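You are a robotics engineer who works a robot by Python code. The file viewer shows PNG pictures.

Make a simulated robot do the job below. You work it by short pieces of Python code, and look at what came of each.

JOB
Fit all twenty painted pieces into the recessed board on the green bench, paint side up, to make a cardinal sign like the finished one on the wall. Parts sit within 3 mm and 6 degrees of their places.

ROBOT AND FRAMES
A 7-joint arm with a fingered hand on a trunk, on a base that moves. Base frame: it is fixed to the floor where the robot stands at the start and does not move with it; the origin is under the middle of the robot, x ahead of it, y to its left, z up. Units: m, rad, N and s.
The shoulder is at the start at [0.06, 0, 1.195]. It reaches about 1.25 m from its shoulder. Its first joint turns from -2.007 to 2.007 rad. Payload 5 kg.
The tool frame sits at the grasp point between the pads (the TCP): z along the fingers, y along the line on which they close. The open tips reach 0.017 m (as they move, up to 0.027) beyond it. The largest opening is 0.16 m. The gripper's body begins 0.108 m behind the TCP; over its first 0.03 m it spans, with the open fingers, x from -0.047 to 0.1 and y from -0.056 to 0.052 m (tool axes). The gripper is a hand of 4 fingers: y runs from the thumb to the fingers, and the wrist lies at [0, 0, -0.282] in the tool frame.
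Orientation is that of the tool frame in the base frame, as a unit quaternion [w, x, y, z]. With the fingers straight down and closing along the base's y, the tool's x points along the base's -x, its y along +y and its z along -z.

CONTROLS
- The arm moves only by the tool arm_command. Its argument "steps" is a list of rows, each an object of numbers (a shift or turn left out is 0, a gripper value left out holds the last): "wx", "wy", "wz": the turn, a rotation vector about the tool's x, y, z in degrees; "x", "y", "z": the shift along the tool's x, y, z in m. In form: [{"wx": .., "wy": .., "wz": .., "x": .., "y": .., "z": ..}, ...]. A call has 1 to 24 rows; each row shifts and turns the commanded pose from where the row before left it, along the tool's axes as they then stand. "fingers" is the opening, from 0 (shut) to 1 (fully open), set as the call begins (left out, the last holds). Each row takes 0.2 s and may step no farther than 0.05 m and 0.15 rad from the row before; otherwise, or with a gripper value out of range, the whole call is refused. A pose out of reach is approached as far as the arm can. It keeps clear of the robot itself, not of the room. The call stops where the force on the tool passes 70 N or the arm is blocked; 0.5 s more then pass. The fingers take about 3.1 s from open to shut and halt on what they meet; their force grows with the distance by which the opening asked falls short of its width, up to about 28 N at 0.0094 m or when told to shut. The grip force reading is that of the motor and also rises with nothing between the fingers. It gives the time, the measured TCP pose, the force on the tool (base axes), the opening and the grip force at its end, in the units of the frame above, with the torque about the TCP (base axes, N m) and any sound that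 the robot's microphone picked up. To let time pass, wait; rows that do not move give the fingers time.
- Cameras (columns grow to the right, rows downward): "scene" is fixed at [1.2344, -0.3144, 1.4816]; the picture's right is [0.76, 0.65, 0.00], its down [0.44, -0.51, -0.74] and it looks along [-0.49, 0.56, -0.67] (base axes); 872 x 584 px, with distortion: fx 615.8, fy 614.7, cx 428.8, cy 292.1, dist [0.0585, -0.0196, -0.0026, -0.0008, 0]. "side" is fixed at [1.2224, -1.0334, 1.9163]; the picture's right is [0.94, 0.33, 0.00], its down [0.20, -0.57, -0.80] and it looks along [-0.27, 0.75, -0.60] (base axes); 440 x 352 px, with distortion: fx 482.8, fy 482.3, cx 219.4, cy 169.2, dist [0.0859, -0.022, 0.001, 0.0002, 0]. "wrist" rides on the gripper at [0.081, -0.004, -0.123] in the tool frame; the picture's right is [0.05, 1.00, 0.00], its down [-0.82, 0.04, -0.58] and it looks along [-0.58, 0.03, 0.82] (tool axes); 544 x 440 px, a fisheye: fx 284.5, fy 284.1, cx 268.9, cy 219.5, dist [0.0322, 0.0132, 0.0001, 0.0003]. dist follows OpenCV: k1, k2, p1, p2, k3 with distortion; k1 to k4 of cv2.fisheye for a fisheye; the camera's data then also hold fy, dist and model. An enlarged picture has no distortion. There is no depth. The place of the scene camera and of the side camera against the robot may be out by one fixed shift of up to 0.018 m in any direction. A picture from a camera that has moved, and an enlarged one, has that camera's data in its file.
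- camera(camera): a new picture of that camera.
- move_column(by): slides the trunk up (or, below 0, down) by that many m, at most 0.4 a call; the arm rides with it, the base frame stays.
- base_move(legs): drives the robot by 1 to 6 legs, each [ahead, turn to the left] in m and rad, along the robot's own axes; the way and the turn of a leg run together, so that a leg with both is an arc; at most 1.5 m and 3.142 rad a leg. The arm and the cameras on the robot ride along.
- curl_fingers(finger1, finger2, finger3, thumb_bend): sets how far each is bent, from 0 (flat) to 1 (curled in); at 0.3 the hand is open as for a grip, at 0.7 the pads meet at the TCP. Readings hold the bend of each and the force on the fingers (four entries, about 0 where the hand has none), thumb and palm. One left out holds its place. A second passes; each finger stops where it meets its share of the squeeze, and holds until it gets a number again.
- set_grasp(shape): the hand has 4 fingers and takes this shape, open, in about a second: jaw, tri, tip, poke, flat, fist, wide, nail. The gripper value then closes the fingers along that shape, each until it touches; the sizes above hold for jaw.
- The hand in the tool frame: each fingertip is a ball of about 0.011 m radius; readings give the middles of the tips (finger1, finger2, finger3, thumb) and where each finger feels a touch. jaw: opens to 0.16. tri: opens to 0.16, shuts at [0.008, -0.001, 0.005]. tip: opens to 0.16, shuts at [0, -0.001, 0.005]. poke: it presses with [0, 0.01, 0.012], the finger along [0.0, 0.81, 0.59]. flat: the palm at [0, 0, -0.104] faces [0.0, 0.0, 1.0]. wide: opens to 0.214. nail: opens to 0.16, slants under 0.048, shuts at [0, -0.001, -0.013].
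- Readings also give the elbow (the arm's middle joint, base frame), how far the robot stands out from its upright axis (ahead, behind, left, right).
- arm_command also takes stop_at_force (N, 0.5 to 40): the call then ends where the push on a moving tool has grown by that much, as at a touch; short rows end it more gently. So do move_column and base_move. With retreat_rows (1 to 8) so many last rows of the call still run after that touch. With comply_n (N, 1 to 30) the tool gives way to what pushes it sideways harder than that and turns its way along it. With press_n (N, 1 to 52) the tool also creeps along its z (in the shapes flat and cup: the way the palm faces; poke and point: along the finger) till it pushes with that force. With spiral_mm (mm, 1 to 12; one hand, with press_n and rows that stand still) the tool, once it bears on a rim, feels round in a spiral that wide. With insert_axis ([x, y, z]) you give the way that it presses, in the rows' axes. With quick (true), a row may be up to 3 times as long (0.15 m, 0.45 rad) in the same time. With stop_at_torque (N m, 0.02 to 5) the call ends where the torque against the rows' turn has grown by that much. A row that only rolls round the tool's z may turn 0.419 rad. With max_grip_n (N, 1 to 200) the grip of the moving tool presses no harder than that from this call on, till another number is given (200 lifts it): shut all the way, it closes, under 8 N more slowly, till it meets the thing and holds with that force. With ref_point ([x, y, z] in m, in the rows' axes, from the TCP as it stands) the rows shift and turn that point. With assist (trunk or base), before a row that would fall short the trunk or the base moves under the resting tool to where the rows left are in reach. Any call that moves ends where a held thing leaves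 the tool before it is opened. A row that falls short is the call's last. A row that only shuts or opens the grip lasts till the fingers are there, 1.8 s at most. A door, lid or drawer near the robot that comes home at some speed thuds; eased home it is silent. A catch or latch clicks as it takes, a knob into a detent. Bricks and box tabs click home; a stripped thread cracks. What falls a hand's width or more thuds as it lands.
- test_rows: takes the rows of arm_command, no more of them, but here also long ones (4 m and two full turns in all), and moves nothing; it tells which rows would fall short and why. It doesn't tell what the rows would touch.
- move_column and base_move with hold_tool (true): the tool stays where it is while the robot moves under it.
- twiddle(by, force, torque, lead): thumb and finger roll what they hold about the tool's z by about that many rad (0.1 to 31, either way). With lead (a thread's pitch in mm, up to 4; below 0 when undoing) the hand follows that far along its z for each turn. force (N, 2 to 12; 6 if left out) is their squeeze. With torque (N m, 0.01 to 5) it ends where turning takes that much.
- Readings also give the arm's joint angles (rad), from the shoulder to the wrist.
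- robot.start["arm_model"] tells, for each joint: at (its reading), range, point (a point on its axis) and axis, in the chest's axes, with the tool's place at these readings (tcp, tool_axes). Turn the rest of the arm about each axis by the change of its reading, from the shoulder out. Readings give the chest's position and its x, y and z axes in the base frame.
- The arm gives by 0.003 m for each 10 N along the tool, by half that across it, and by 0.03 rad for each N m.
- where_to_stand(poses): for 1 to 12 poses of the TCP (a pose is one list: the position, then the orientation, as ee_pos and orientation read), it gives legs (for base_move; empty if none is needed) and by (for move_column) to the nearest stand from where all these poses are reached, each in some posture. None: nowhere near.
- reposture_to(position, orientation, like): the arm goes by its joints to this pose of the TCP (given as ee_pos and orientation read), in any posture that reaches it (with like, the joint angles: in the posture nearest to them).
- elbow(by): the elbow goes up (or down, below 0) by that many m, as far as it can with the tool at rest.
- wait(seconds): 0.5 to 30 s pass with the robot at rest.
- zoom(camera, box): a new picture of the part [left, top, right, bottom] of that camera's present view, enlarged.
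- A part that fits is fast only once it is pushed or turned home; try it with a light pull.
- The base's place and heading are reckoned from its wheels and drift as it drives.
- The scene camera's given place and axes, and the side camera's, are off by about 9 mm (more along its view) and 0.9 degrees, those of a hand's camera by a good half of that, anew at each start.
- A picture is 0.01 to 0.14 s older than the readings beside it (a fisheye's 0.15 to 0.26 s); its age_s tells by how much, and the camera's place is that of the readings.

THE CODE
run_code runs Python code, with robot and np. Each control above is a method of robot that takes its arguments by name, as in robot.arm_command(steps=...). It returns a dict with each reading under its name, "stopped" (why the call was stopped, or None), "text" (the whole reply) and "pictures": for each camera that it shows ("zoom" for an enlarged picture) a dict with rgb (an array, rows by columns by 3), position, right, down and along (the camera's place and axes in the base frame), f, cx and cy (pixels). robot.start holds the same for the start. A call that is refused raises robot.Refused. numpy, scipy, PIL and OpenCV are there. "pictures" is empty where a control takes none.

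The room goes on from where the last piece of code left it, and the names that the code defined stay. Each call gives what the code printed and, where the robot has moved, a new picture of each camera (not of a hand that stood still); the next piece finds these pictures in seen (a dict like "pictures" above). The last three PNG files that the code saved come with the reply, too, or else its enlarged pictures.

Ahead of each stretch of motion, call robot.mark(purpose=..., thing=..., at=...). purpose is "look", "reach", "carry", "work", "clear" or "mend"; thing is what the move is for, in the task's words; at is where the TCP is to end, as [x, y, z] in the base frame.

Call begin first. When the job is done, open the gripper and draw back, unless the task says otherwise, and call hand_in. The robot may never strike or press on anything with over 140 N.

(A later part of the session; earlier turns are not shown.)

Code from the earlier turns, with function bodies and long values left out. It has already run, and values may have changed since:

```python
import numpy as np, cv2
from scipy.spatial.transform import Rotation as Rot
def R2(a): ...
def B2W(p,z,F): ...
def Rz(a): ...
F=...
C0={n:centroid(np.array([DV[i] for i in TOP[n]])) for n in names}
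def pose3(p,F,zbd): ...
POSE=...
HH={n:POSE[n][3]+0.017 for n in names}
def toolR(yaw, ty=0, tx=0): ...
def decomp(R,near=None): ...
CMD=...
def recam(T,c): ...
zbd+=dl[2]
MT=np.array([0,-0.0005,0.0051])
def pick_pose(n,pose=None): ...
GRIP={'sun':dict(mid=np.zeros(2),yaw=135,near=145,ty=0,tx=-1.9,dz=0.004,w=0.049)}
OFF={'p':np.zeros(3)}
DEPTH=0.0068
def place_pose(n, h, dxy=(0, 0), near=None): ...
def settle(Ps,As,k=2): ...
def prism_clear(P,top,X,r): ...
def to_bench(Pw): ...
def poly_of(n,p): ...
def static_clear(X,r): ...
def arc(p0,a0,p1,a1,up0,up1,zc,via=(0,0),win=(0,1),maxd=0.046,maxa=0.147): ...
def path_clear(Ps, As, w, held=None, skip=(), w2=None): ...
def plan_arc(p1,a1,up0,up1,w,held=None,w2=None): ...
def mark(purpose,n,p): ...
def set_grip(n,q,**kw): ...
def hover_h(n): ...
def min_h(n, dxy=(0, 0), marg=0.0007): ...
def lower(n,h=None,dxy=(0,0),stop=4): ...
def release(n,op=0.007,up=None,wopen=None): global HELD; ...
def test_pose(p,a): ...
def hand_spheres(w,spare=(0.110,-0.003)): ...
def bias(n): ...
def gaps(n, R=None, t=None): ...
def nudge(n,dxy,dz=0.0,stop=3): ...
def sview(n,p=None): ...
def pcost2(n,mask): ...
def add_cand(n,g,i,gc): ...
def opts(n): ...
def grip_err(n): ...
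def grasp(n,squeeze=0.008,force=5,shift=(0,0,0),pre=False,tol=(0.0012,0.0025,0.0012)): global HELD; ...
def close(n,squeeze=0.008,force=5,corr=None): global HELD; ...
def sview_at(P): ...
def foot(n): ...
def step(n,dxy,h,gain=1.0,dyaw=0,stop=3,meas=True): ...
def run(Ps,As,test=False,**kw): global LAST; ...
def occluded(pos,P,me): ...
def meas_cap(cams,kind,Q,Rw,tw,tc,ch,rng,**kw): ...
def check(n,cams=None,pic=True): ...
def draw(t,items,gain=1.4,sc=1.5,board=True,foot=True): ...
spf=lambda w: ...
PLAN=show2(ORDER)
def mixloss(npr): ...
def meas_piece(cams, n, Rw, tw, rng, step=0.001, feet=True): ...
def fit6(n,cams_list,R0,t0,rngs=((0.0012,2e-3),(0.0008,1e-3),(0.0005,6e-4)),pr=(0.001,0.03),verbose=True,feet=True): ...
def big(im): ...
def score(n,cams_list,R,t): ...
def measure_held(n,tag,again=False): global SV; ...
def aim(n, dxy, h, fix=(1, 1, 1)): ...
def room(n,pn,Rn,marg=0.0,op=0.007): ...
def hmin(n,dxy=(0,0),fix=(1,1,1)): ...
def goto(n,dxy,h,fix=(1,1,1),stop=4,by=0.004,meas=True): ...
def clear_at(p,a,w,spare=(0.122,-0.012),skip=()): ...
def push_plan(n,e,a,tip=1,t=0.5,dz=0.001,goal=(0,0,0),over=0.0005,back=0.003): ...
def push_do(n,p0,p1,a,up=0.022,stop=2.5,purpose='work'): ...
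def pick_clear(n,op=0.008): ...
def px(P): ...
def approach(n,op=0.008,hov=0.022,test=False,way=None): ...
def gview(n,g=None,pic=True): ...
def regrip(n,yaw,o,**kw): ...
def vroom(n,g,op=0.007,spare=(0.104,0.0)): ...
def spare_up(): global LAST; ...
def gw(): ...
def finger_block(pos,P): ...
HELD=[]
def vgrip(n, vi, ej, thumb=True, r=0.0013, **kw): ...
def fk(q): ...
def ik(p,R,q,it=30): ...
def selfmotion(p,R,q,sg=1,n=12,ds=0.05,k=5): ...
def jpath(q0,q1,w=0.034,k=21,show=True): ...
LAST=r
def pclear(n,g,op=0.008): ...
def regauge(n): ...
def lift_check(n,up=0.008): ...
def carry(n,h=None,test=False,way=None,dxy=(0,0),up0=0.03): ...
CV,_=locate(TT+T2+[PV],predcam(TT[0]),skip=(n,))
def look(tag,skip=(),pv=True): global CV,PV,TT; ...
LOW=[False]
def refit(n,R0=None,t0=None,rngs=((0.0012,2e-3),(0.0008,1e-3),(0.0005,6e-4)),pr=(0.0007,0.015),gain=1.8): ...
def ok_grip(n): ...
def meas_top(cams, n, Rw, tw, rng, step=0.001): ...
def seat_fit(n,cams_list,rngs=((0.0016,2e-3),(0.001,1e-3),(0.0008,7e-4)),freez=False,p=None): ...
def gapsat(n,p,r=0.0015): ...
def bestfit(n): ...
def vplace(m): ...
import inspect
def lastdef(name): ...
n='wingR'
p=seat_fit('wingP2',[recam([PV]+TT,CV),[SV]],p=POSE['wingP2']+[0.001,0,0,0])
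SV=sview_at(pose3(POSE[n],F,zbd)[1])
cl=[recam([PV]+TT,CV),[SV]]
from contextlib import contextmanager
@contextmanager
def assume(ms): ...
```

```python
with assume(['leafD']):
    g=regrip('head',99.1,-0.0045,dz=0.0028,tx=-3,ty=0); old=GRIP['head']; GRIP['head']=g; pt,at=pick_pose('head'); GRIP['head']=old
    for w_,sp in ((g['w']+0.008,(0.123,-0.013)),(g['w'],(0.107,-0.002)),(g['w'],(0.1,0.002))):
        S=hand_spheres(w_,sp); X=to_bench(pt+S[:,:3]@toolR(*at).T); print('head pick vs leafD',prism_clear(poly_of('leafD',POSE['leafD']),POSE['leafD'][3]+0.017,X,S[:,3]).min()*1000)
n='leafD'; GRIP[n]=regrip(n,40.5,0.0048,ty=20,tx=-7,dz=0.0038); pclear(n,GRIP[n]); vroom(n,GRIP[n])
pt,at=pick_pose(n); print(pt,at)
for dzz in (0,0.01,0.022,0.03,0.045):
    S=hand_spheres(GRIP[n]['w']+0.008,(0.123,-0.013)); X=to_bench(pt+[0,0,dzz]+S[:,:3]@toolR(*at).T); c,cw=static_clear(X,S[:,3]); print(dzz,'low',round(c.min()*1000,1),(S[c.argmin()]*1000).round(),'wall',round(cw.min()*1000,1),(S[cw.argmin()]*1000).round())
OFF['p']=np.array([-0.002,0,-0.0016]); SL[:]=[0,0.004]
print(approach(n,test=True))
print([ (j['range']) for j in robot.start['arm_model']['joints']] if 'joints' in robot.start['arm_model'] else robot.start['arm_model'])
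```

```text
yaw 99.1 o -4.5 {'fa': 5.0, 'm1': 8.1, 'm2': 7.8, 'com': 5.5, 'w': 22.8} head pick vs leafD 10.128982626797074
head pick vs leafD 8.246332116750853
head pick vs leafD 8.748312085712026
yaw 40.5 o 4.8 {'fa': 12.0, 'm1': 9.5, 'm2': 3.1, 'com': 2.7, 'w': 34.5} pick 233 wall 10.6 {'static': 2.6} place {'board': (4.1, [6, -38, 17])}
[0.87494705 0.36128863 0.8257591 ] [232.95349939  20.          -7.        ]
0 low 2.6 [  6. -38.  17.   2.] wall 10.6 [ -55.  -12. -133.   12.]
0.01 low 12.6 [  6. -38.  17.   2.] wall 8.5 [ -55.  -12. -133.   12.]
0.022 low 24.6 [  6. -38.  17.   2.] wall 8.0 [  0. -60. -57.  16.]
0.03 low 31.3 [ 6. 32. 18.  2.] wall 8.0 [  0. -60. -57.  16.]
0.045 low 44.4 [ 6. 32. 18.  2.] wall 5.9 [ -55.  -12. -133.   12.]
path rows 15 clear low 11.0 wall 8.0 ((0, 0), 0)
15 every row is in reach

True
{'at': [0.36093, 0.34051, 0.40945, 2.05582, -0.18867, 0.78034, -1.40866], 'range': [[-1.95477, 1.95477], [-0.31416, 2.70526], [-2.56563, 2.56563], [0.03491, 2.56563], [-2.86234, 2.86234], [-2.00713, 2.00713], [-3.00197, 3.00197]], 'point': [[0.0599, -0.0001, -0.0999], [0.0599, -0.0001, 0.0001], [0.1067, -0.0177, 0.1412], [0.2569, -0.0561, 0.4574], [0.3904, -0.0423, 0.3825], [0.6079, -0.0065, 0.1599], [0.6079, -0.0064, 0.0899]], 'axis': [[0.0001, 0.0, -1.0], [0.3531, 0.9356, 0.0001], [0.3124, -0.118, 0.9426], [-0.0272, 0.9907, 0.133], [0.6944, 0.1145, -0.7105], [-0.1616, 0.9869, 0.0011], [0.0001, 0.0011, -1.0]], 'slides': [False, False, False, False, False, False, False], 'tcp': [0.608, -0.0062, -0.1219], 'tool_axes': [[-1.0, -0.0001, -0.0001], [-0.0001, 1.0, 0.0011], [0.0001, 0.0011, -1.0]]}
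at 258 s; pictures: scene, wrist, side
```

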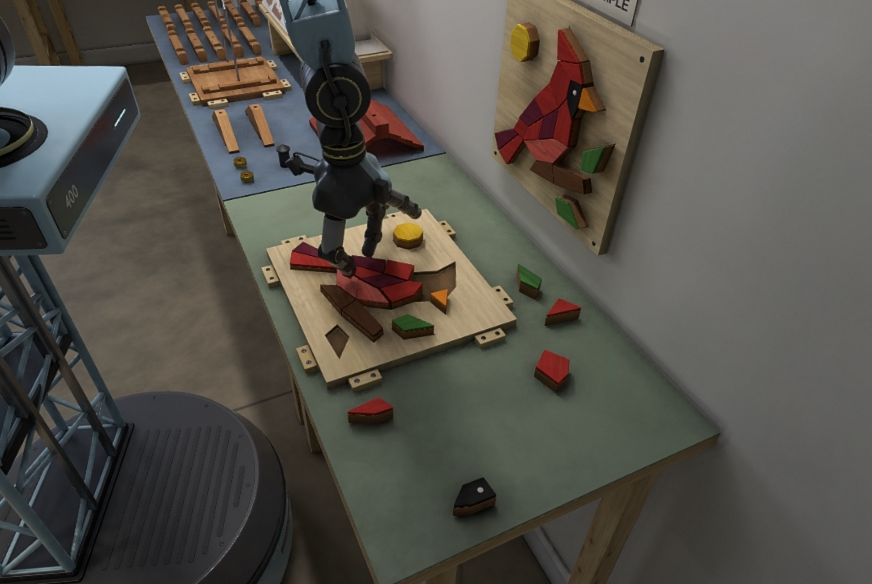

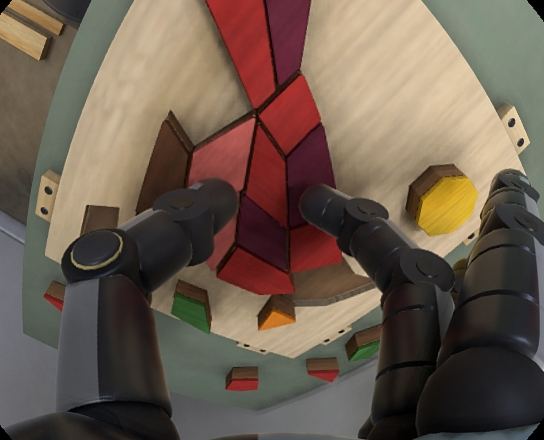

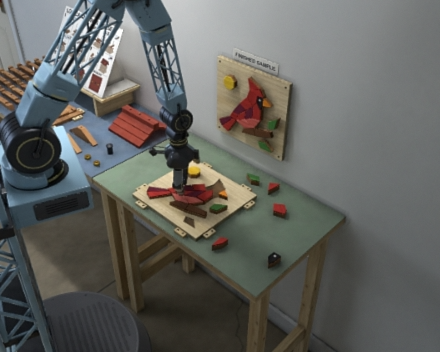

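```python
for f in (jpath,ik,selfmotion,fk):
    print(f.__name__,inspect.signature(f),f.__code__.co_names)
print(LAST.keys())
```

```text
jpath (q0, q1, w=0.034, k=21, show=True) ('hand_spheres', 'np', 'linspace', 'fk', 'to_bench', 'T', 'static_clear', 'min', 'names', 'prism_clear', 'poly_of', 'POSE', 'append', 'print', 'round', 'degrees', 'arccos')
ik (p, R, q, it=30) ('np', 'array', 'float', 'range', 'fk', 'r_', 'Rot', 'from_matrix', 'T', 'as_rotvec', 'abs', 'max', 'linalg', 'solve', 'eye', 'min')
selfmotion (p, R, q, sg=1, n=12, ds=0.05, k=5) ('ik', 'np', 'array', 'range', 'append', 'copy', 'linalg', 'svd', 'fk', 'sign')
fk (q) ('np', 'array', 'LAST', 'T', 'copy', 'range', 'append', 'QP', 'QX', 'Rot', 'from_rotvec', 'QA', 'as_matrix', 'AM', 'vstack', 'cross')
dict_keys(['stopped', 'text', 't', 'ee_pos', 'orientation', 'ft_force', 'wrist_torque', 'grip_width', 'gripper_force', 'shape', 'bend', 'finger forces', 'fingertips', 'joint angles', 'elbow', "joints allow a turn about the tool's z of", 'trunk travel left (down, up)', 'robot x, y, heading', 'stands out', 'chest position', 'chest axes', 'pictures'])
at 258 s; pictures: none, as the robot has not moved
```

```python
def qsim(Ps,As,q=None):
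    q=np.array(LAST['joint angles'] if q is None else q); out=[]
    for p,a in zip(Ps,As):
        r=ik(p,toolR(*a),q); q=r[0] if isinstance(r,tuple) else r; out.append(q.copy())
    return np.array(out)
p1=pt-OFF['p']+[0,0,0.022]; Ps,As=plan_arc(p1,at,0,0.008,GRIP[n]['w']+0.008,w2=LAST['grip_width'])
Q=qsim(Ps,As); print(Q.round(2))
# carry
R=toolR(40.5,20,-7); pp=B2W(C0[n]+GRIP[n]['mid'],zbd-DEPTH+HH[n]-0.0038+0.013,F)-R@MT
P2,A2=arc(pt,at,pp,[40.5,20,-7],0.03,0.019,pt[2]+0.07,(0.1,0),(0.25,1)); Q2=qsim(P2,A2,Q[-1]); print(Q2.round(2))
```

```text
path rows 15 clear low 11.0 wall 8.0 ((0, 0), 0)
[[-0.03  0.56  0.07  2.38 -0.12  0.14 -0.89]
 [ 0.01  0.55  0.1   2.35 -0.18  0.16 -0.98]
 [ 0.07  0.56  0.15  2.32 -0.25  0.17 -1.07]
 [ 0.14  0.58  0.21  2.28 -0.31  0.19 -1.18]
 [ 0.22  0.6   0.28  2.23 -0.36  0.21 -1.3 ]
 [ 0.31  0.63  0.36  2.18 -0.41  0.24 -1.42]
 [ 0.4   0.68  0.45  2.12 -0.46  0.28 -1.55]
 [ 0.48  0.74  0.54  2.05 -0.5   0.33 -1.69]
 [ 0.56  0.81  0.63  1.98 -0.54  0.4  -1.84]
 [ 0.62  0.88  0.71  1.9  -0.57  0.48 -1.99]
 [ 0.66  0.96  0.78  1.82 -0.59  0.57 -2.15]
 [ 0.69  1.04  0.84  1.73 -0.61  0.66 -2.31]
 [ 0.7   1.12  0.88  1.64 -0.63  0.75 -2.45]
 [ 0.69  1.15  0.9   1.61 -0.64  0.79 -2.52]
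 [ 0.69  1.16  0.89  1.6  -0.64  0.79 -2.52]]
[[ 0.68  1.17  0.88  1.6  -0.65  0.77 -2.51]
 [ 0.72  1.13  0.9   1.66 -0.64  0.77 -2.51]
 [ 0.79  1.08  0.91  1.78 -0.64  0.73 -2.5 ]
 [ 0.86  1.02  0.91  1.89 -0.64  0.68 -2.49]
 [ 0.88  0.96  0.88  1.98 -0.62  0.57 -2.37]
 [ 0.88  0.9   0.84  2.06 -0.61  0.46 -2.25]
 [ 0.87  0.84  0.78  2.13 -0.58  0.35 -2.12]
 [ 0.84  0.78  0.72  2.19 -0.55  0.24 -2.01]
 [ 0.79  0.72  0.64  2.25 -0.51  0.14 -1.89]
 [ 0.72  0.67  0.55  2.31 -0.45  0.04 -1.79]
 [ 0.63  0.62  0.45  2.36 -0.37 -0.04 -1.7 ]
 [ 0.54  0.59  0.36  2.4  -0.28 -0.11 -1.62]
 [ 0.44  0.56  0.27  2.44 -0.17 -0.17 -1.55]
 [ 0.35  0.54  0.2   2.47 -0.05 -0.22 -1.49]
 [ 0.27  0.53  0.13  2.5   0.07 -0.25 -1.44]
 [ 0.19  0.53  0.08  2.52  0.2  -0.28 -1.39]
 [ 0.11  0.52  0.02  2.53  0.34 -0.29 -1.34]
 [ 0.03  0.53 -0.03  2.54  0.47 -0.29 -1.29]
 [-0.05  0.53 -0.09  2.54  0.62 -0.28 -1.25]
 [-0.14  0.54 -0.15  2.53  0.77 -0.26 -1.22]
 [-0.23  0.55 -0.23  2.52  0.93 -0.22 -1.2 ]
 [-0.35  0.57 -0.34  2.51  1.11 -0.17 -1.21]
 [-0.55  0.63 -0.55  2.49  1.36 -0.04 -1.28]
 [-0.81  0.79 -0.85  2.47  1.31  0.2  -1.03]
 [-0.9   0.89 -0.96  2.45  1.25  0.34 -0.81]
 [-0.94  0.96 -1.02  2.42  1.2   0.45 -0.61]
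 [-0.95  1.02 -1.04  2.4   1.18  0.52 -0.48]
 [-0.93  1.03 -1.02  2.39  1.2   0.51 -0.49]
 [-0.92  1.04 -1.    2.39  1.21  0.5  -0.49]]
at 258 s; pictures: none, as the robot has not moved
```

```python
src='''
WL=[None]
def blendA(a0,a1,h,bias):
    def split(a):
        R=toolR(*a); z=R[:,2]; ax=np.cross([0,0,-1.],z); v=ax/(np.linalg.norm(ax)+1e-12)*np.arccos(-z[2]); return v,decomp(Rot.from_rotvec(-v).as_matrix()@R,a[0])[0]
    (v0,y0),(v1,y1)=split(a0),split(a1); u=Rz(F[2])@np.array([np.cos(np.radians(55)),np.sin(np.radians(55)),0]); vb=np.cross([0,0,1.],u)*np.radians(bias); out=[]
    for s in h.ravel():
        y=y0+s*(y1-y0); out.append(decomp(Rot.from_rotvec(v0+s*(v1-v0)+4*s*(1-s)*vb).as_matrix()@toolR(y),y))
    return np.array(out)
def arc(p0,a0,p1,a1,up0,up1,zc,via=(0,0),win=(0,1),maxd=0.046,maxa=0.147):
    p0=np.array(p0,float);p1=np.array(p1,float);a0=np.array(a0,float);a1=np.array(a1,float); ez=np.array([0,0,1.])
    eY=Rz(F[2])[:,1]; q0=p0+up0*ez-SL[0]*eY; q1=p1+up1*ez-SL[1]*eY; s=np.linspace(0,1,400)[:,None]
    c0=q0+0.08*(q1-q0)-via[0]*eY; c1=q1+0.05*(q0-q1)-via[1]*eY; c0[2]=max(zc,q0[2]); c1[2]=max(zc,q1[2])
    P=(1-s)**3*q0+3*s*(1-s)**2*c0+3*s*s*(1-s)*c1+s**3*q1
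    h=np.clip((s-win[0])/(win[1]-win[0]),0,1); h=0.6*h+0.4*h*h*(3-2*h); A=a0+h*(a1-a0) if WL[0] is None else blendA(a0,a1,h,WL[0])
    l=np.linspace(0,1,30)[:,None]
    P=np.vstack([p0+l*(q0-p0),P,q1+l*(p1-q1)]); A=np.vstack([np.repeat([a0],30,0),A,np.repeat([a1],30,0)])
    dl=np.linalg.norm(np.diff(P,axis=0),axis=1); Rs=Rot.from_matrix([toolR(*a) for a in A]); da=(Rs[:-1].inv()*Rs[1:]).magnitude()
    S=np.concatenate([[0],np.cumsum(dl)])[:-1]; lim=np.minimum(np.minimum(maxd,(0.002 if up0>0 and HELD else 0.010)+0.8*S),0.004+0.6*(dl.sum()-S))
    T=np.concatenate([[0],np.cumsum(np.maximum(dl/lim,da/maxa)+1e-9)]); n=int(np.ceil(T[-1])); t=np.linspace(0,T[-1],n+1)[1:]
    return np.stack([np.interp(t,T,P[:,i]) for i in range(3)],1),np.stack([np.interp(t,T,A[:,i]) for i in range(3)],1)
def qsim(Ps,As,q=None):
    q=np.array(LAST['joint angles'] if q is None else q); out=[]
    for p,a in zip(Ps,As):
        r=ik(p,toolR(*a),q); q=r[0] if isinstance(r,tuple) else r; out.append(q.copy())
    return np.array(out)
'''
exec(src); open('lib.py','a').write(src)
for b in (0,8):
    WL[0]=b; P2,A2=arc(pt,at,pp,[40.5,20,-7],0.03,0.019,pt[2]+0.07,(0.1,0),(0.15,1)); Q2=qsim(P2,A2,Q[-1]); print(np.c_[Q2.round(2),A2.round(0)][::2])
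WL[0]=None
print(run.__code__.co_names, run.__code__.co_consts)
```

```text
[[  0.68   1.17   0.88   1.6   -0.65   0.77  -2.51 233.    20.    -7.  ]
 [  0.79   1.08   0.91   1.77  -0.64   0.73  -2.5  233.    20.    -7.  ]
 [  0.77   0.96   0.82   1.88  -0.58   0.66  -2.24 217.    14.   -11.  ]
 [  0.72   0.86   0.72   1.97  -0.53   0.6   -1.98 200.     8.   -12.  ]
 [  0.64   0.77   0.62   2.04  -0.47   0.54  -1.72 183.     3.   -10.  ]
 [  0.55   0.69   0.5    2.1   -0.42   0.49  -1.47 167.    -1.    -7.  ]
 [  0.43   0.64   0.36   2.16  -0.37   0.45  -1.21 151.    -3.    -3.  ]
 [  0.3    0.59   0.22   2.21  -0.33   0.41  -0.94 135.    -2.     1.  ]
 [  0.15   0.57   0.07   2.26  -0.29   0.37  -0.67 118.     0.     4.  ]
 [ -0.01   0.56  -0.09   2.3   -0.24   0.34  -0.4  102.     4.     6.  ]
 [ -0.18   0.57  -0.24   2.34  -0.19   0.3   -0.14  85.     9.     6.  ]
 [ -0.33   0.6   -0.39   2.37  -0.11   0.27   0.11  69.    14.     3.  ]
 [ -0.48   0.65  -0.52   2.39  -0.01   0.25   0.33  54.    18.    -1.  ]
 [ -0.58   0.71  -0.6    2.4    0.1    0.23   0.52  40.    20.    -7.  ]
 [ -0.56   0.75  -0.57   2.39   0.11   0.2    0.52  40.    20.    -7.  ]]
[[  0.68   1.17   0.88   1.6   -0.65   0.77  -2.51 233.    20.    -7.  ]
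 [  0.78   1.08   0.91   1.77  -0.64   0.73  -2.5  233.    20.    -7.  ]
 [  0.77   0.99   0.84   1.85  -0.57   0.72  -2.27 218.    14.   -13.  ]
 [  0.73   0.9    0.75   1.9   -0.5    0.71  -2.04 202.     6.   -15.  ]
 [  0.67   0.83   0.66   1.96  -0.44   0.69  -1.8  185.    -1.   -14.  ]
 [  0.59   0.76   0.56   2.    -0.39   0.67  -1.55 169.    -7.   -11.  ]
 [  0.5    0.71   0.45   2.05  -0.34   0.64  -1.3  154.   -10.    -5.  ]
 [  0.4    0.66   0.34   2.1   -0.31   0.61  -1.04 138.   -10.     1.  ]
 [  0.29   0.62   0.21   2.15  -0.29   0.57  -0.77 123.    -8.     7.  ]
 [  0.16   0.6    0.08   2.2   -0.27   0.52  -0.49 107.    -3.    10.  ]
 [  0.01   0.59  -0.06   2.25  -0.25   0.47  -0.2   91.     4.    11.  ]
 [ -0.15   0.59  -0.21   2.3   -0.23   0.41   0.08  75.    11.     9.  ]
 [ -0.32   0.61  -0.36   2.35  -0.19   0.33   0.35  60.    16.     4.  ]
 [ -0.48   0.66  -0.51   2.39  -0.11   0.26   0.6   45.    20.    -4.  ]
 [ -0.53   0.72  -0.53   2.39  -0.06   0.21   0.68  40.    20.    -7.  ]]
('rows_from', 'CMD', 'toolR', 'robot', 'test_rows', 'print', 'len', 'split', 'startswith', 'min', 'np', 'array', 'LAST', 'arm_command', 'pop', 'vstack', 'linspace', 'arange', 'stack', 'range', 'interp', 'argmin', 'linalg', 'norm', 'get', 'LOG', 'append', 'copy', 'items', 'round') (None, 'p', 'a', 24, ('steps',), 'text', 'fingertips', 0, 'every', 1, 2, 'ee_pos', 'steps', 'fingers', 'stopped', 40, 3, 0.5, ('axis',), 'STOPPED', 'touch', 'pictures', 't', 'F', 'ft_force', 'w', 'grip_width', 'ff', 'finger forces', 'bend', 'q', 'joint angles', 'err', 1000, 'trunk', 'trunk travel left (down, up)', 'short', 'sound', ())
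at 258 s; pictures: none, as the robot has not moved
```

```python
SL[:]=[0,0.005]; OFF['p']=np.array([-0.0012,0.0005,-0.0014]); LOW[0]=False
approach(n); SL[:]=[0,0]; pclear(n,GRIP[n])
```

```text
path rows 15 clear low 10.6 wall 8.0 ((0, 0), 0)
t 261.7 F [0.8, 0.2, 0.0] w 0.04 ff [0.0, 0.0, 0.0, 0.0, 0.0, 0.1] bend [0.02, 0.59, 0.02, 0.6] q [0.674, 1.152, 0.86, 1.6, -0.597, 0.77, -2.548] err [ 0.4  0.6 -1.7] trunk -0.55
locate [ 1.1 -1.6 -2.7  2.4  5.2  4.3] {'crest': (45, 0.64), 'board': (173, 0.14)}
leafD hover vis-cmd [-0.87 -1.18 -3.56] [ 0.28  0.27 -0.19]
leafD moved mm [ 0.08 -0.13  0.  ] deg 0.14 edges [[31, 26, 18, 14]] res 0.11
pick 233 wall 10.7 {'static': 2.6} place
at 262 s; pictures: scene, wrist, side, a.png
```

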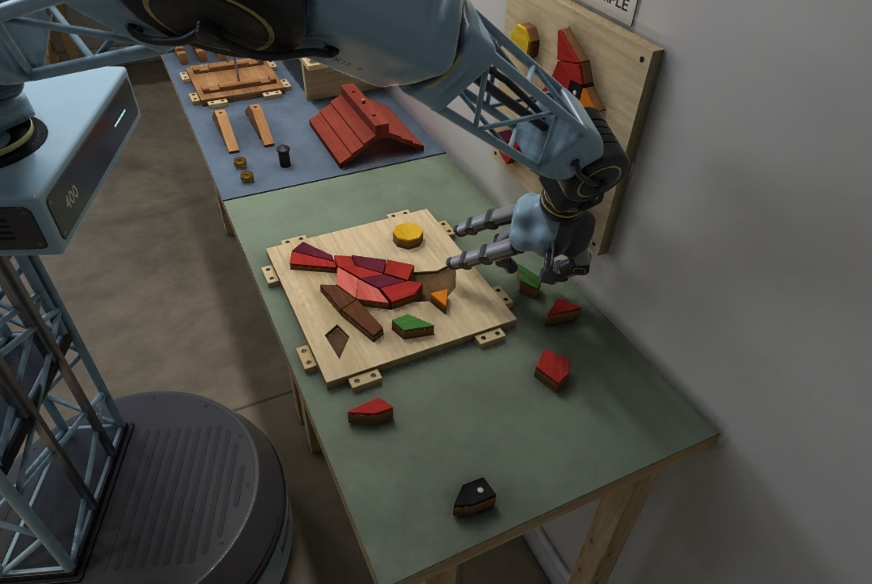

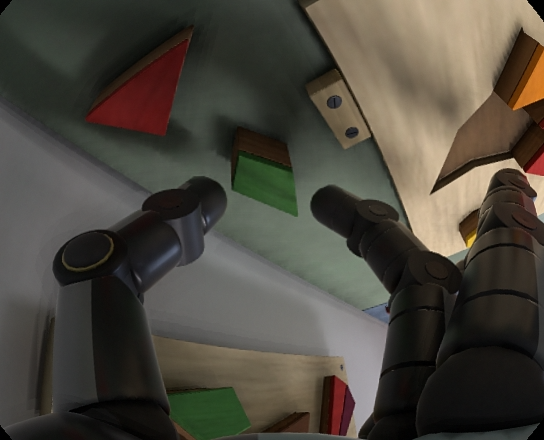

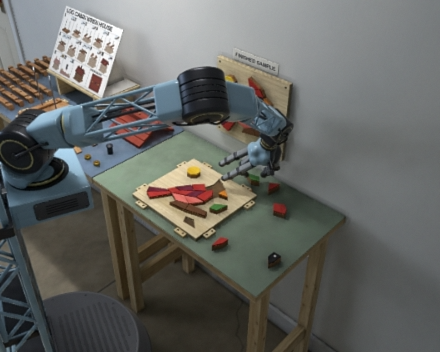

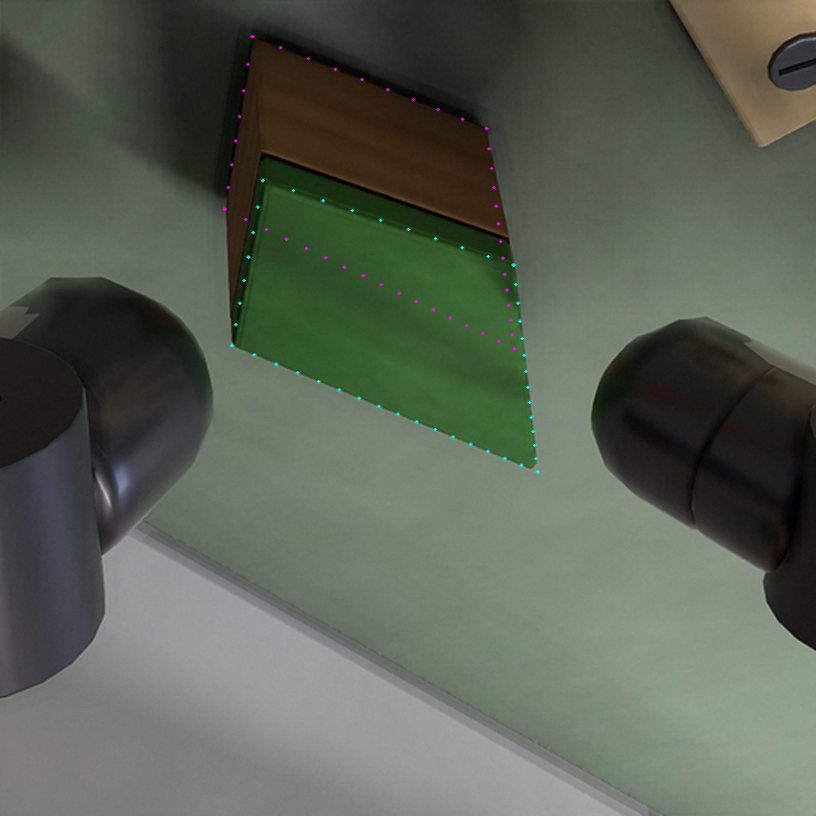

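```python
ok=grasp(n,pre=True,shift=(0.0003,0,0),tol=(0.0014,0.0025,0.0013)); print(ok, ok and ok_grip(n))
```

```text
step mm [ -0.2   1.3 -19.8]
t 263.1 F [0.0, -0.3, 0.5] w 0.04 ff [0.1, 0.0, 0.1, 0.0, 0.0, 0.1] bend [0.02, 0.59, 0.02, 0.6] q [0.656, 1.175, 0.84, 1.587, -0.613, 0.752, -2.545] err [ 0.8 -0.1 -2.4] trunk -0.55
locate [0.9 1.1 0.2 0.3 4.  3.7] {'crest': (45, 0.27), 'board': (134, 0.14)}
leafD around vis-cmd [-0.62 -0.31 -3.06] [ 0.23  0.13 -0.19]
leafD moved mm [-0.17  0.08 -0.1 ] deg -0.05 edges [[31, 26, 18, 10]] res 0.13
grip error mm (x side, y along pinch, z down) [-0.14 -0.68 -0.59] deg [ 0.   -0.14  0.  ]
t 264.4 F [1.0, 0.3, -0.1] w 0.0303 ff [0.1, 4.5, 0.0, 0.1, 4.5, 0.0] bend [0.13, 0.63, 0.15, 0.62] q [0.656, 1.175, 0.84, 1.588, -0.613, 0.752, -2.543] err [ 0.8 -0.2 -2.4] trunk -0.55
bend [0.13, 0.63, 0.15, 0.62] [[0.0298, 0.1111, -0.004], [-0.0011, 0.0253, 0.0058], [-0.03, 0.1092, -0.0036], [-0.0003, -0.0284, 0.004]] [None, [-0.0025, 0.0174, 0.0058], None, [-0.0007, -0.0183, 0.0058]]
locate [ 0.6  0.2 -0.6  0.2  3.8  3.6] {'crest': (45, 0.33), 'board': (126, 0.15)}
leafD grip vis-cmd [-0.65 -0.37 -3.36] [ 0.22  0.12 -0.19]
leafD moved mm [0.12 0.23 0.54] deg -0.04 edges [[31, 23, 18, 7]] res 0.25
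leafD fit6 mm [-0.01 -0.25  0.27] deg [-0.21  0.19 -0.11] [{f0: (46, -0.0), f1: (22, 0.0), n2: (26, -0.03), n3: (12, 0.22), b2: (26, 0.02), b3: (21, -0.02)}]
balls in piece frame mm [[14.6, 16.8, -1.6], [-26.8, -17.0, -6.4]]
grip error mm (x side, y along pinch, z down) [-0.06 -0.37  0.25] deg [ 0.04 -0.15  0.01]
True True
at 264 s; pictures: scene, wrist, side, a.png
```

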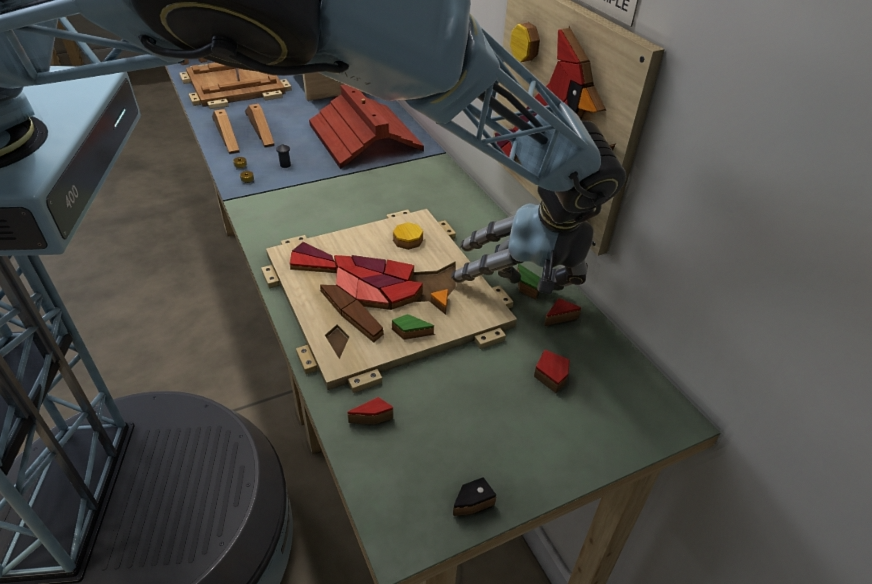

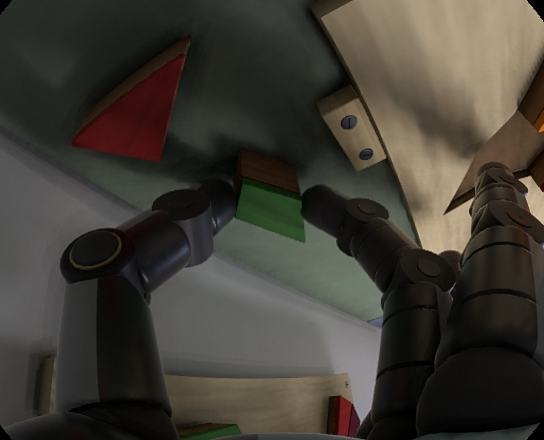

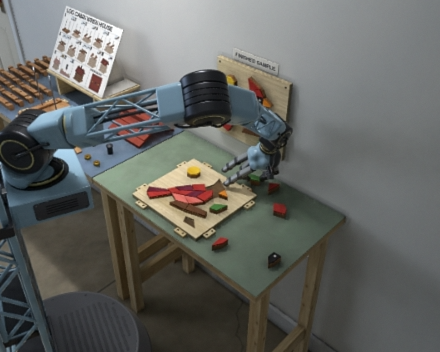

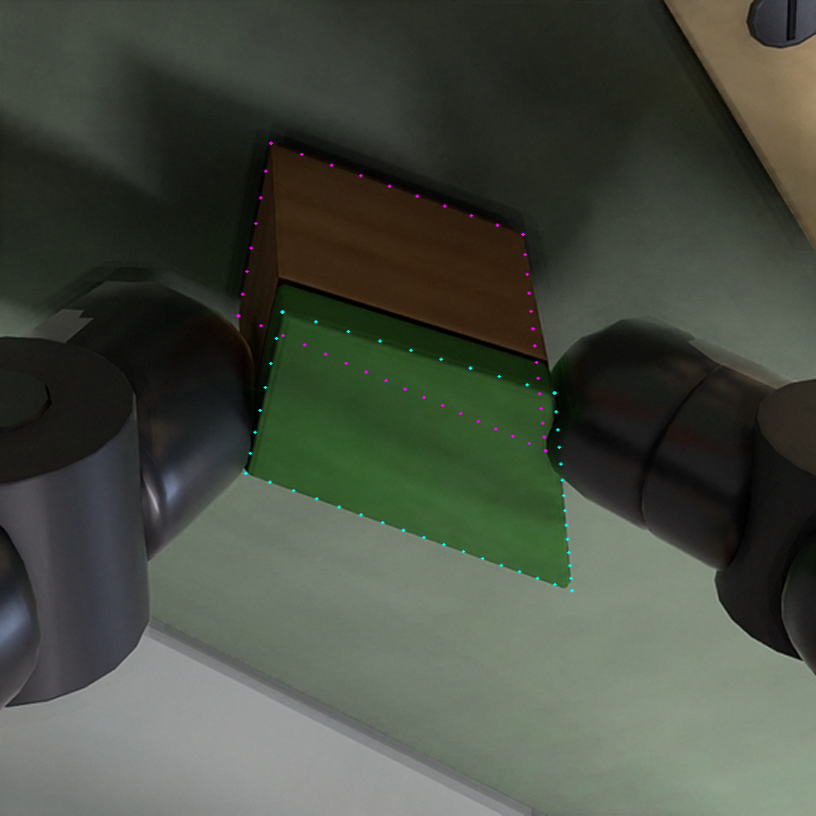

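```python
good=lift_check(n); print(good,LAST['finger forces'],gw())
```

```text
t 265.4 F [0.6, 0.2, 0.4] w 0.0294 ff [0.0, 5.0, 0.1, 0.0, 5.1, 0.0] bend [0.23, 0.63, 0.22, 0.62] q [0.66, 1.164, 0.846, 1.59, -0.607, 0.761, -2.545] err [ 1.8 -1.2 -1.7] trunk -0.55
locate [ 1.3 -0.7  0.3 -0.7  3.4  3.6] {'crest': (45, 0.34), 'board': (116, 0.16)}
leafD lifted vis-cmd [ 0.06 -1.38 -2.89] [ 0.21  0.06 -0.19]
leafD fit6 mm [ 0.22  0.05 -0.12] deg [-0.15 -0.01  0.03] [{f0: (46, 0.0), f1: (22, -0.01), n2: (26, 0.0), n3: (11, 0.03), b2: (26, 0.02), b3: (20, -0.02)}]
drift mm [ 0.09 -0.23  0.06] deg [-0.07  0.13  0.01]
True [0.0, 5.0, 0.1, 0.0, 5.1, 0.0] 0.0309
at 265 s; pictures: scene, wrist, side, a.png
```

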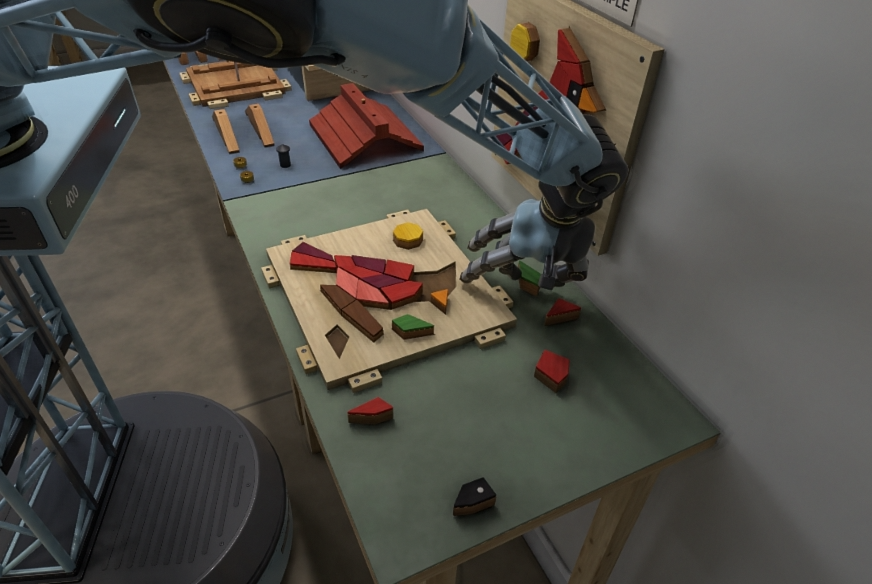

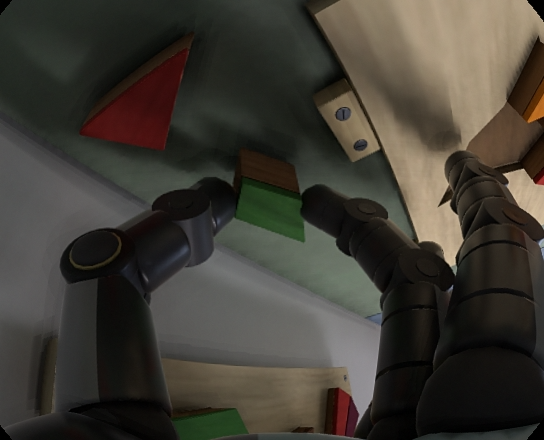

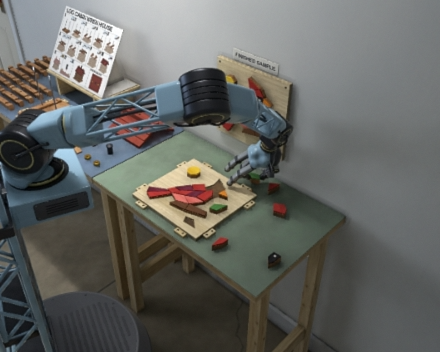

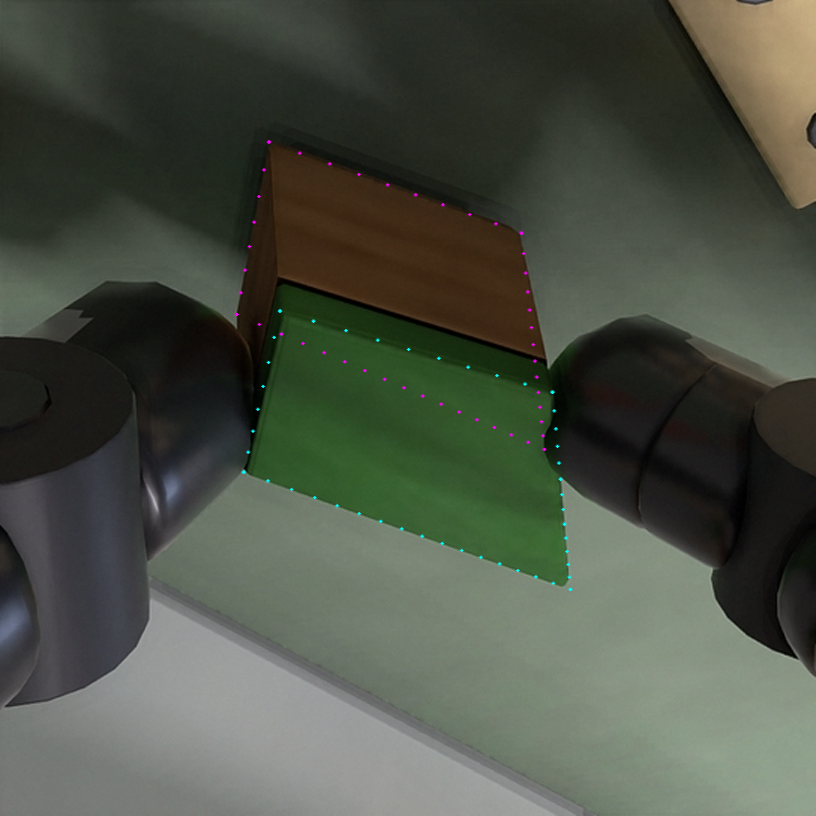

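```python
print(LAST['fingertips']); WL[0]=3; SL[:]=[0.008,0]; OFF['p']=np.array([-0.001,0,-0.0022])
h=hover_h(n); pt,Rt_=place_pose(n,h); p1=pt-OFF['p']; a1=decomp(Rt_,GRIP[n]['yplace']); print(h,a1)
Ps,As=plan_arc(p1,a1,0.022,max(0.006,0.032-h),GRIP[n]['w'],held=n); print(np.c_[qsim(Ps,As).round(2),As.round(0),(to_bench(Ps)*1000).round()])
print(run(Ps,As,test=True))
```

```text
[[0.0306, 0.1006, 0.0019], [0.0005, 0.0249, 0.0075], [-0.0303, 0.1006, 0.0019], [-0.0003, -0.0284, 0.004]]
0.012799999999999999 [40.63818622 20.07538102 -6.65973849]
path rows 29 clear low 14.7 wall 7.8 ((0, 0), 0)
[[   0.66    1.15    0.85    1.6    -0.61    0.76   -2.54  233.     20.     -7.    100.    215.     41.  ]
 [   0.67    1.14    0.85    1.61   -0.6     0.76   -2.54  233.     20.     -7.    100.    213.     46.  ]
 [   0.68    1.12    0.86    1.63   -0.6     0.76   -2.54  233.     20.     -7.    100.    208.     58.  ]
 [   0.66    1.08    0.83    1.65   -0.56    0.76   -2.42  226.     17.     -9.    100.    201.     68.  ]
 [   0.64    1.03    0.79    1.67   -0.53    0.76   -2.28  218.     14.    -11.     99.    191.     74.  ]
 [   0.62    0.99    0.75    1.7    -0.5     0.75   -2.15  209.     11.    -12.     99.    179.     79.  ]
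 [   0.59    0.95    0.7     1.73   -0.46    0.73   -2.02  201.      7.    -13.     98.    166.     83.  ]
 [   0.56    0.9     0.65    1.77   -0.44    0.72   -1.89  193.      4.    -12.     97.    152.     86.  ]
 [   0.53    0.86    0.6     1.8    -0.41    0.7    -1.76  184.      1.    -12.     97.    137.     88.  ]
 [   0.5     0.82    0.55    1.84   -0.38    0.69   -1.63  176.     -1.    -10.     96.    122.     91.  ]
 [   0.46    0.79    0.5     1.87   -0.36    0.67   -1.5   167.     -3.     -8.     95.    107.     92.  ]
 [   0.42    0.75    0.44    1.91   -0.33    0.65   -1.37  159.     -5.     -6.     95.     92.     94.  ]
 [   0.38    0.72    0.38    1.95   -0.31    0.63   -1.23  151.     -5.     -3.     94.     76.     95.  ]
 [   0.33    0.69    0.32    1.99   -0.3     0.61   -1.1   143.     -6.     -1.     93.     61.     95.  ]
 [   0.28    0.66    0.26    2.02   -0.28    0.58   -0.96  135.     -5.      2.     92.     45.     96.  ]
 [   0.22    0.64    0.2     2.06   -0.27    0.56   -0.83  127.     -4.      4.     92.     29.     96.  ]
 [   0.16    0.62    0.13    2.1    -0.25    0.54   -0.69  119.     -2.      6.     91.     14.     96.  ]
 [   0.1     0.6     0.06    2.14   -0.24    0.51   -0.55  111.     -0.      7.     90.     -1.     95.  ]
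 [   0.03    0.59   -0.01    2.17   -0.23    0.48   -0.4   102.      2.      8.     90.    -17.     94.  ]
 [  -0.04    0.58   -0.09    2.21   -0.22    0.45   -0.26   94.      5.      8.     89.    -31.     93.  ]
 [  -0.12    0.58   -0.17    2.24   -0.21    0.43   -0.12   86.      8.      8.     88.    -46.     92.  ]
 [  -0.2     0.58   -0.24    2.27   -0.19    0.4     0.02   78.     11.      7.     88.    -60.     90.  ]
 [  -0.28    0.59   -0.32    2.31   -0.17    0.36    0.15   70.     14.      5.     87.    -73.     87.  ]
 [  -0.36    0.61   -0.4     2.33   -0.14    0.33    0.28   62.     16.      3.     86.    -85.     84.  ]
 [  -0.43    0.63   -0.47    2.36   -0.11    0.3     0.41   54.     18.     -0.     86.    -96.     81.  ]
 [  -0.5     0.66   -0.53    2.38   -0.06    0.27    0.52   46.     19.     -4.     86.   -104.     76.  ]
 [  -0.55    0.7    -0.57    2.39   -0.01    0.24    0.61   41.     20.     -7.     85.   -109.     68.  ]
 [  -0.54    0.72   -0.55    2.39   -0.      0.22    0.61   41.     20.     -7.     85.   -109.     57.  ]
 [  -0.53    0.73   -0.54    2.38    0.      0.21    0.62   41.     20.     -7.     85.   -109.     52.  ]]
29 every row is in reach

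True
at 265 s; pictures: scene, wrist, side
```

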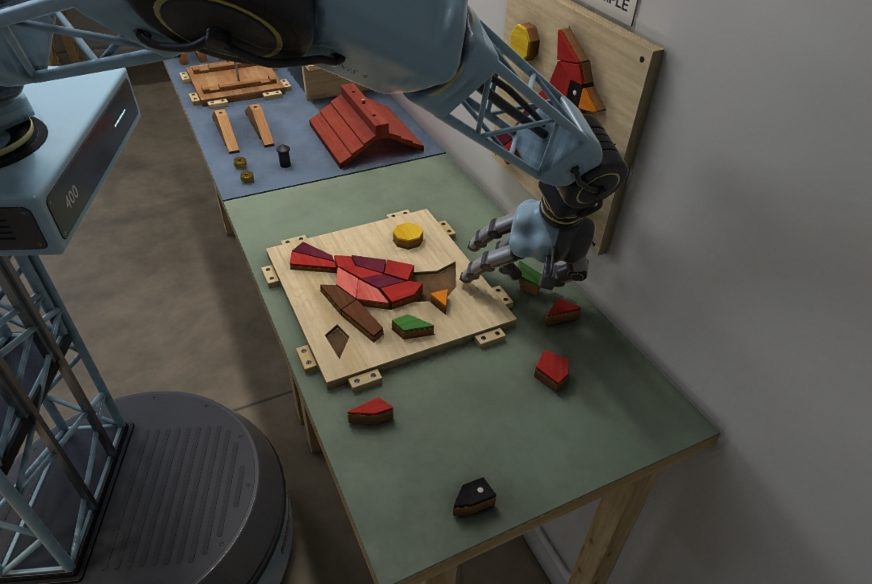

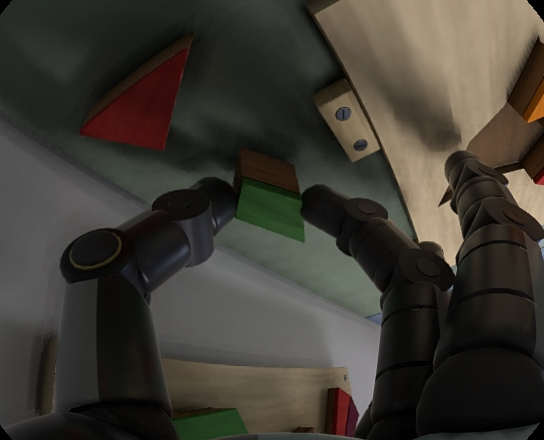

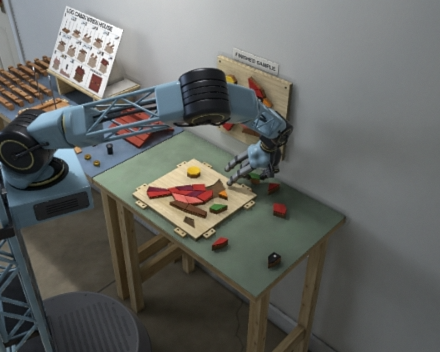

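```python
zc=max(CMD['p'][2]+0.022,p1[2]+0.0192)+0.03
Ps,As=arc(CMD['p'],CMD['a'],p1,a1,0.022,0.0192,zc,(0.03,0),(0.08,1)); pc=path_clear(Ps,As,GRIP[n]['w'],n); print(len(Ps),np.round(pc,4))
if pc[0]>0.008 and pc[1]>0.0077 and run(Ps,As,test=True):
    mark('carry',n,p1-[0,0,h]); r=run(*settle(Ps,As)); measure_held(n,'over'); gaps(n); print(LAST['finger forces']); hmin(n)
WL[0]=None; SL[:]=[0,0]
```

```text
30 [0.0105 0.0078 0.0078]
30 every row is in reach

t 272.4 F [-0.4, 0.0, 0.2] w 0.0293 ff [0.1, 5.0, 0.0, 0.0, 5.0, 0.0] bend [0.23, 0.63, 0.22, 0.62] q [-0.548, 0.745, -0.557, 2.381, 0.059, 0.209, 0.564] err [ 1.2 -0.5 -1.5] trunk -0.55
locate [-1.   0.7 -0.4 -7.   1.5 -1. ] {'board': (87, 0.08)}
leafD over vis-cmd [-2.22  0.13 -1.96] [-0.01  0.36  0.2 ]
starts [(167, -4), (166, 0), (164, 4), (116, 99)]
leafD fit6 mm [ 0.35 -0.96 -0.8 ] deg [-0.72  0.15  0.15] [{f0: (46, 0.0), f1: (22, 0.12), n2: (26, 0.01), n3: (13, 0.02), b2: (26, 0.39), b3: (21, -0.04)}, {f2: (25, 0.0), f3: (17, 0.08), n0: (46, 0.06), n1: (22, -0.01), b0: (44, -0.0), b1: (37, -0.05)}]
leafD off mm top [-0.94 -0.77] bottom [-0.89 -0.97] over floor 12.57 tilt/yaw [-0.44 -0.12 -0.15]
in-hand drift mm [-0.23 -0.13  0.61] deg [ 0.03 -0.07  0.09]
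gaps {'wall': -0.68}
[0.1, 5.0, 0.0, 0.0, 5.0, 0.0]
hand touches at foot height {'board': (3.7, [6, -36, 17]), 'leafU': (-0.2, [30, 98, -7])}
at 272 s; pictures: scene, wrist, side, a.png
```

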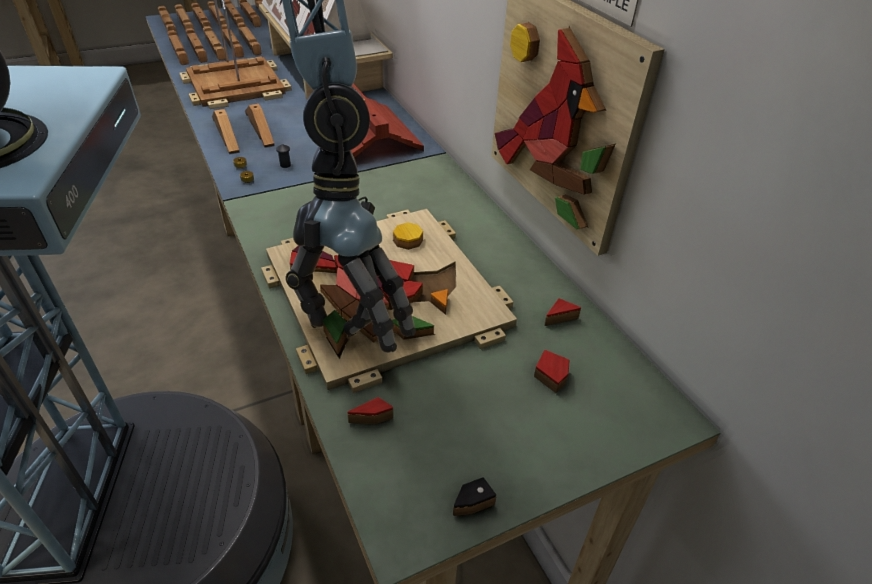

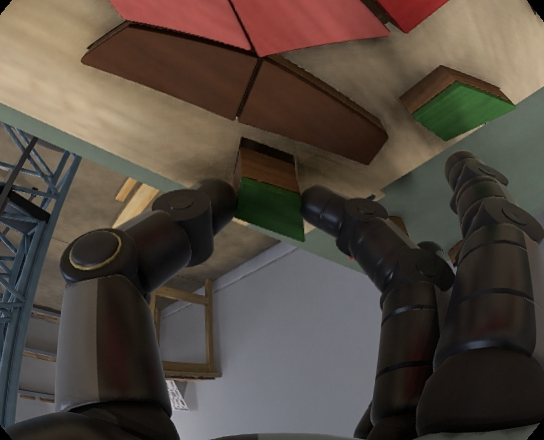

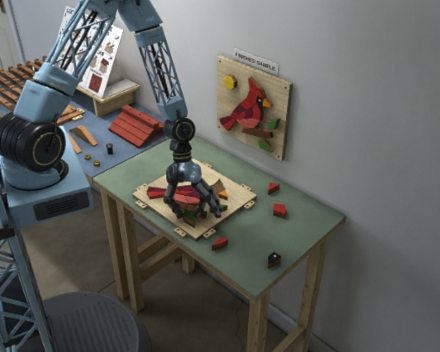

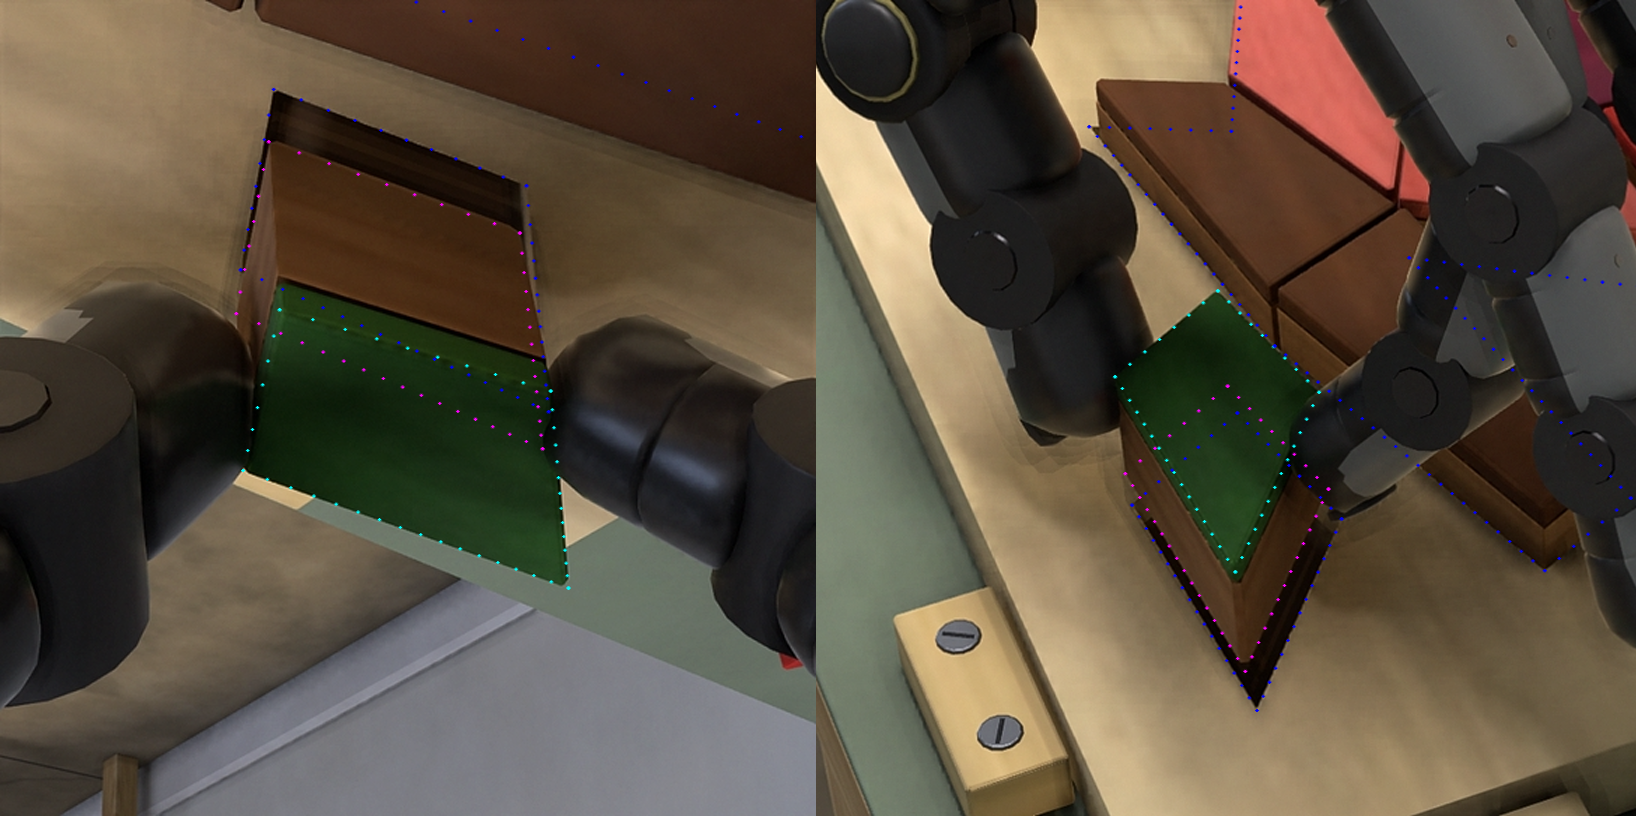

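```python
r=goto(n,(0,0),0.0050,fix=(1,1,0),stop=3.5,by=0.003); print(LAST['finger forces'])
```

```text
step mm [ 1.25  0.32 -7.52] deg [ 0.11 -0.42  0.  ]
t 273.6 F [-0.4, -1.2, -0.2] w 0.0293 ff [0.0, 4.9, 0.1, 0.1, 5.0, 0.1] bend [0.23, 0.63, 0.22, 0.62] q [-0.524, 0.757, -0.536, 2.375, 0.063, 0.194, 0.557] err [ 1.1 -0.9 -1.2] trunk -0.55
mean F [0.24, -0.2, -0.09] touch [None, [-0.0018, 0.0172, 0.0057], None, [-0.001, -0.0179, 0.0055]]
locate [ 0.7  0.  -0.6 -5.8  4.6 -1.3] {'board': (85, 0.1)}
leafD down vis-cmd [-2.08 -0.39 -2.13] [-0.05  0.25  0.35]
starts [(151, 2), (148, 0), (140, -2), (109, 99)]
leafD fit6 mm [-0.07  0.13  0.11] deg [ 0.09  0.12 -0.11] [{f0: (46, -0.01), f1: (22, 0.05), n2: (26, 0.01), n3: (13, -0.0)}, {f2: (26, 0.02), f3: (17, 0.07), n0: (46, 0.03), n1: (21, -0.03)}]
leafD off mm top [ 0.22 -0.13] bottom [ 0.01 -0.18] over floor 5.04 tilt/yaw [-0.1   0.47 -0.01]
in-hand drift mm [ 0.19  0.03 -0.32] deg [ 0.07  0.11 -0.02]
gaps {'wall': 0.39}
[0.0, 4.9, 0.1, 0.1, 5.0, 0.1]
at 274 s; pictures: scene, wrist, side, a.png
```

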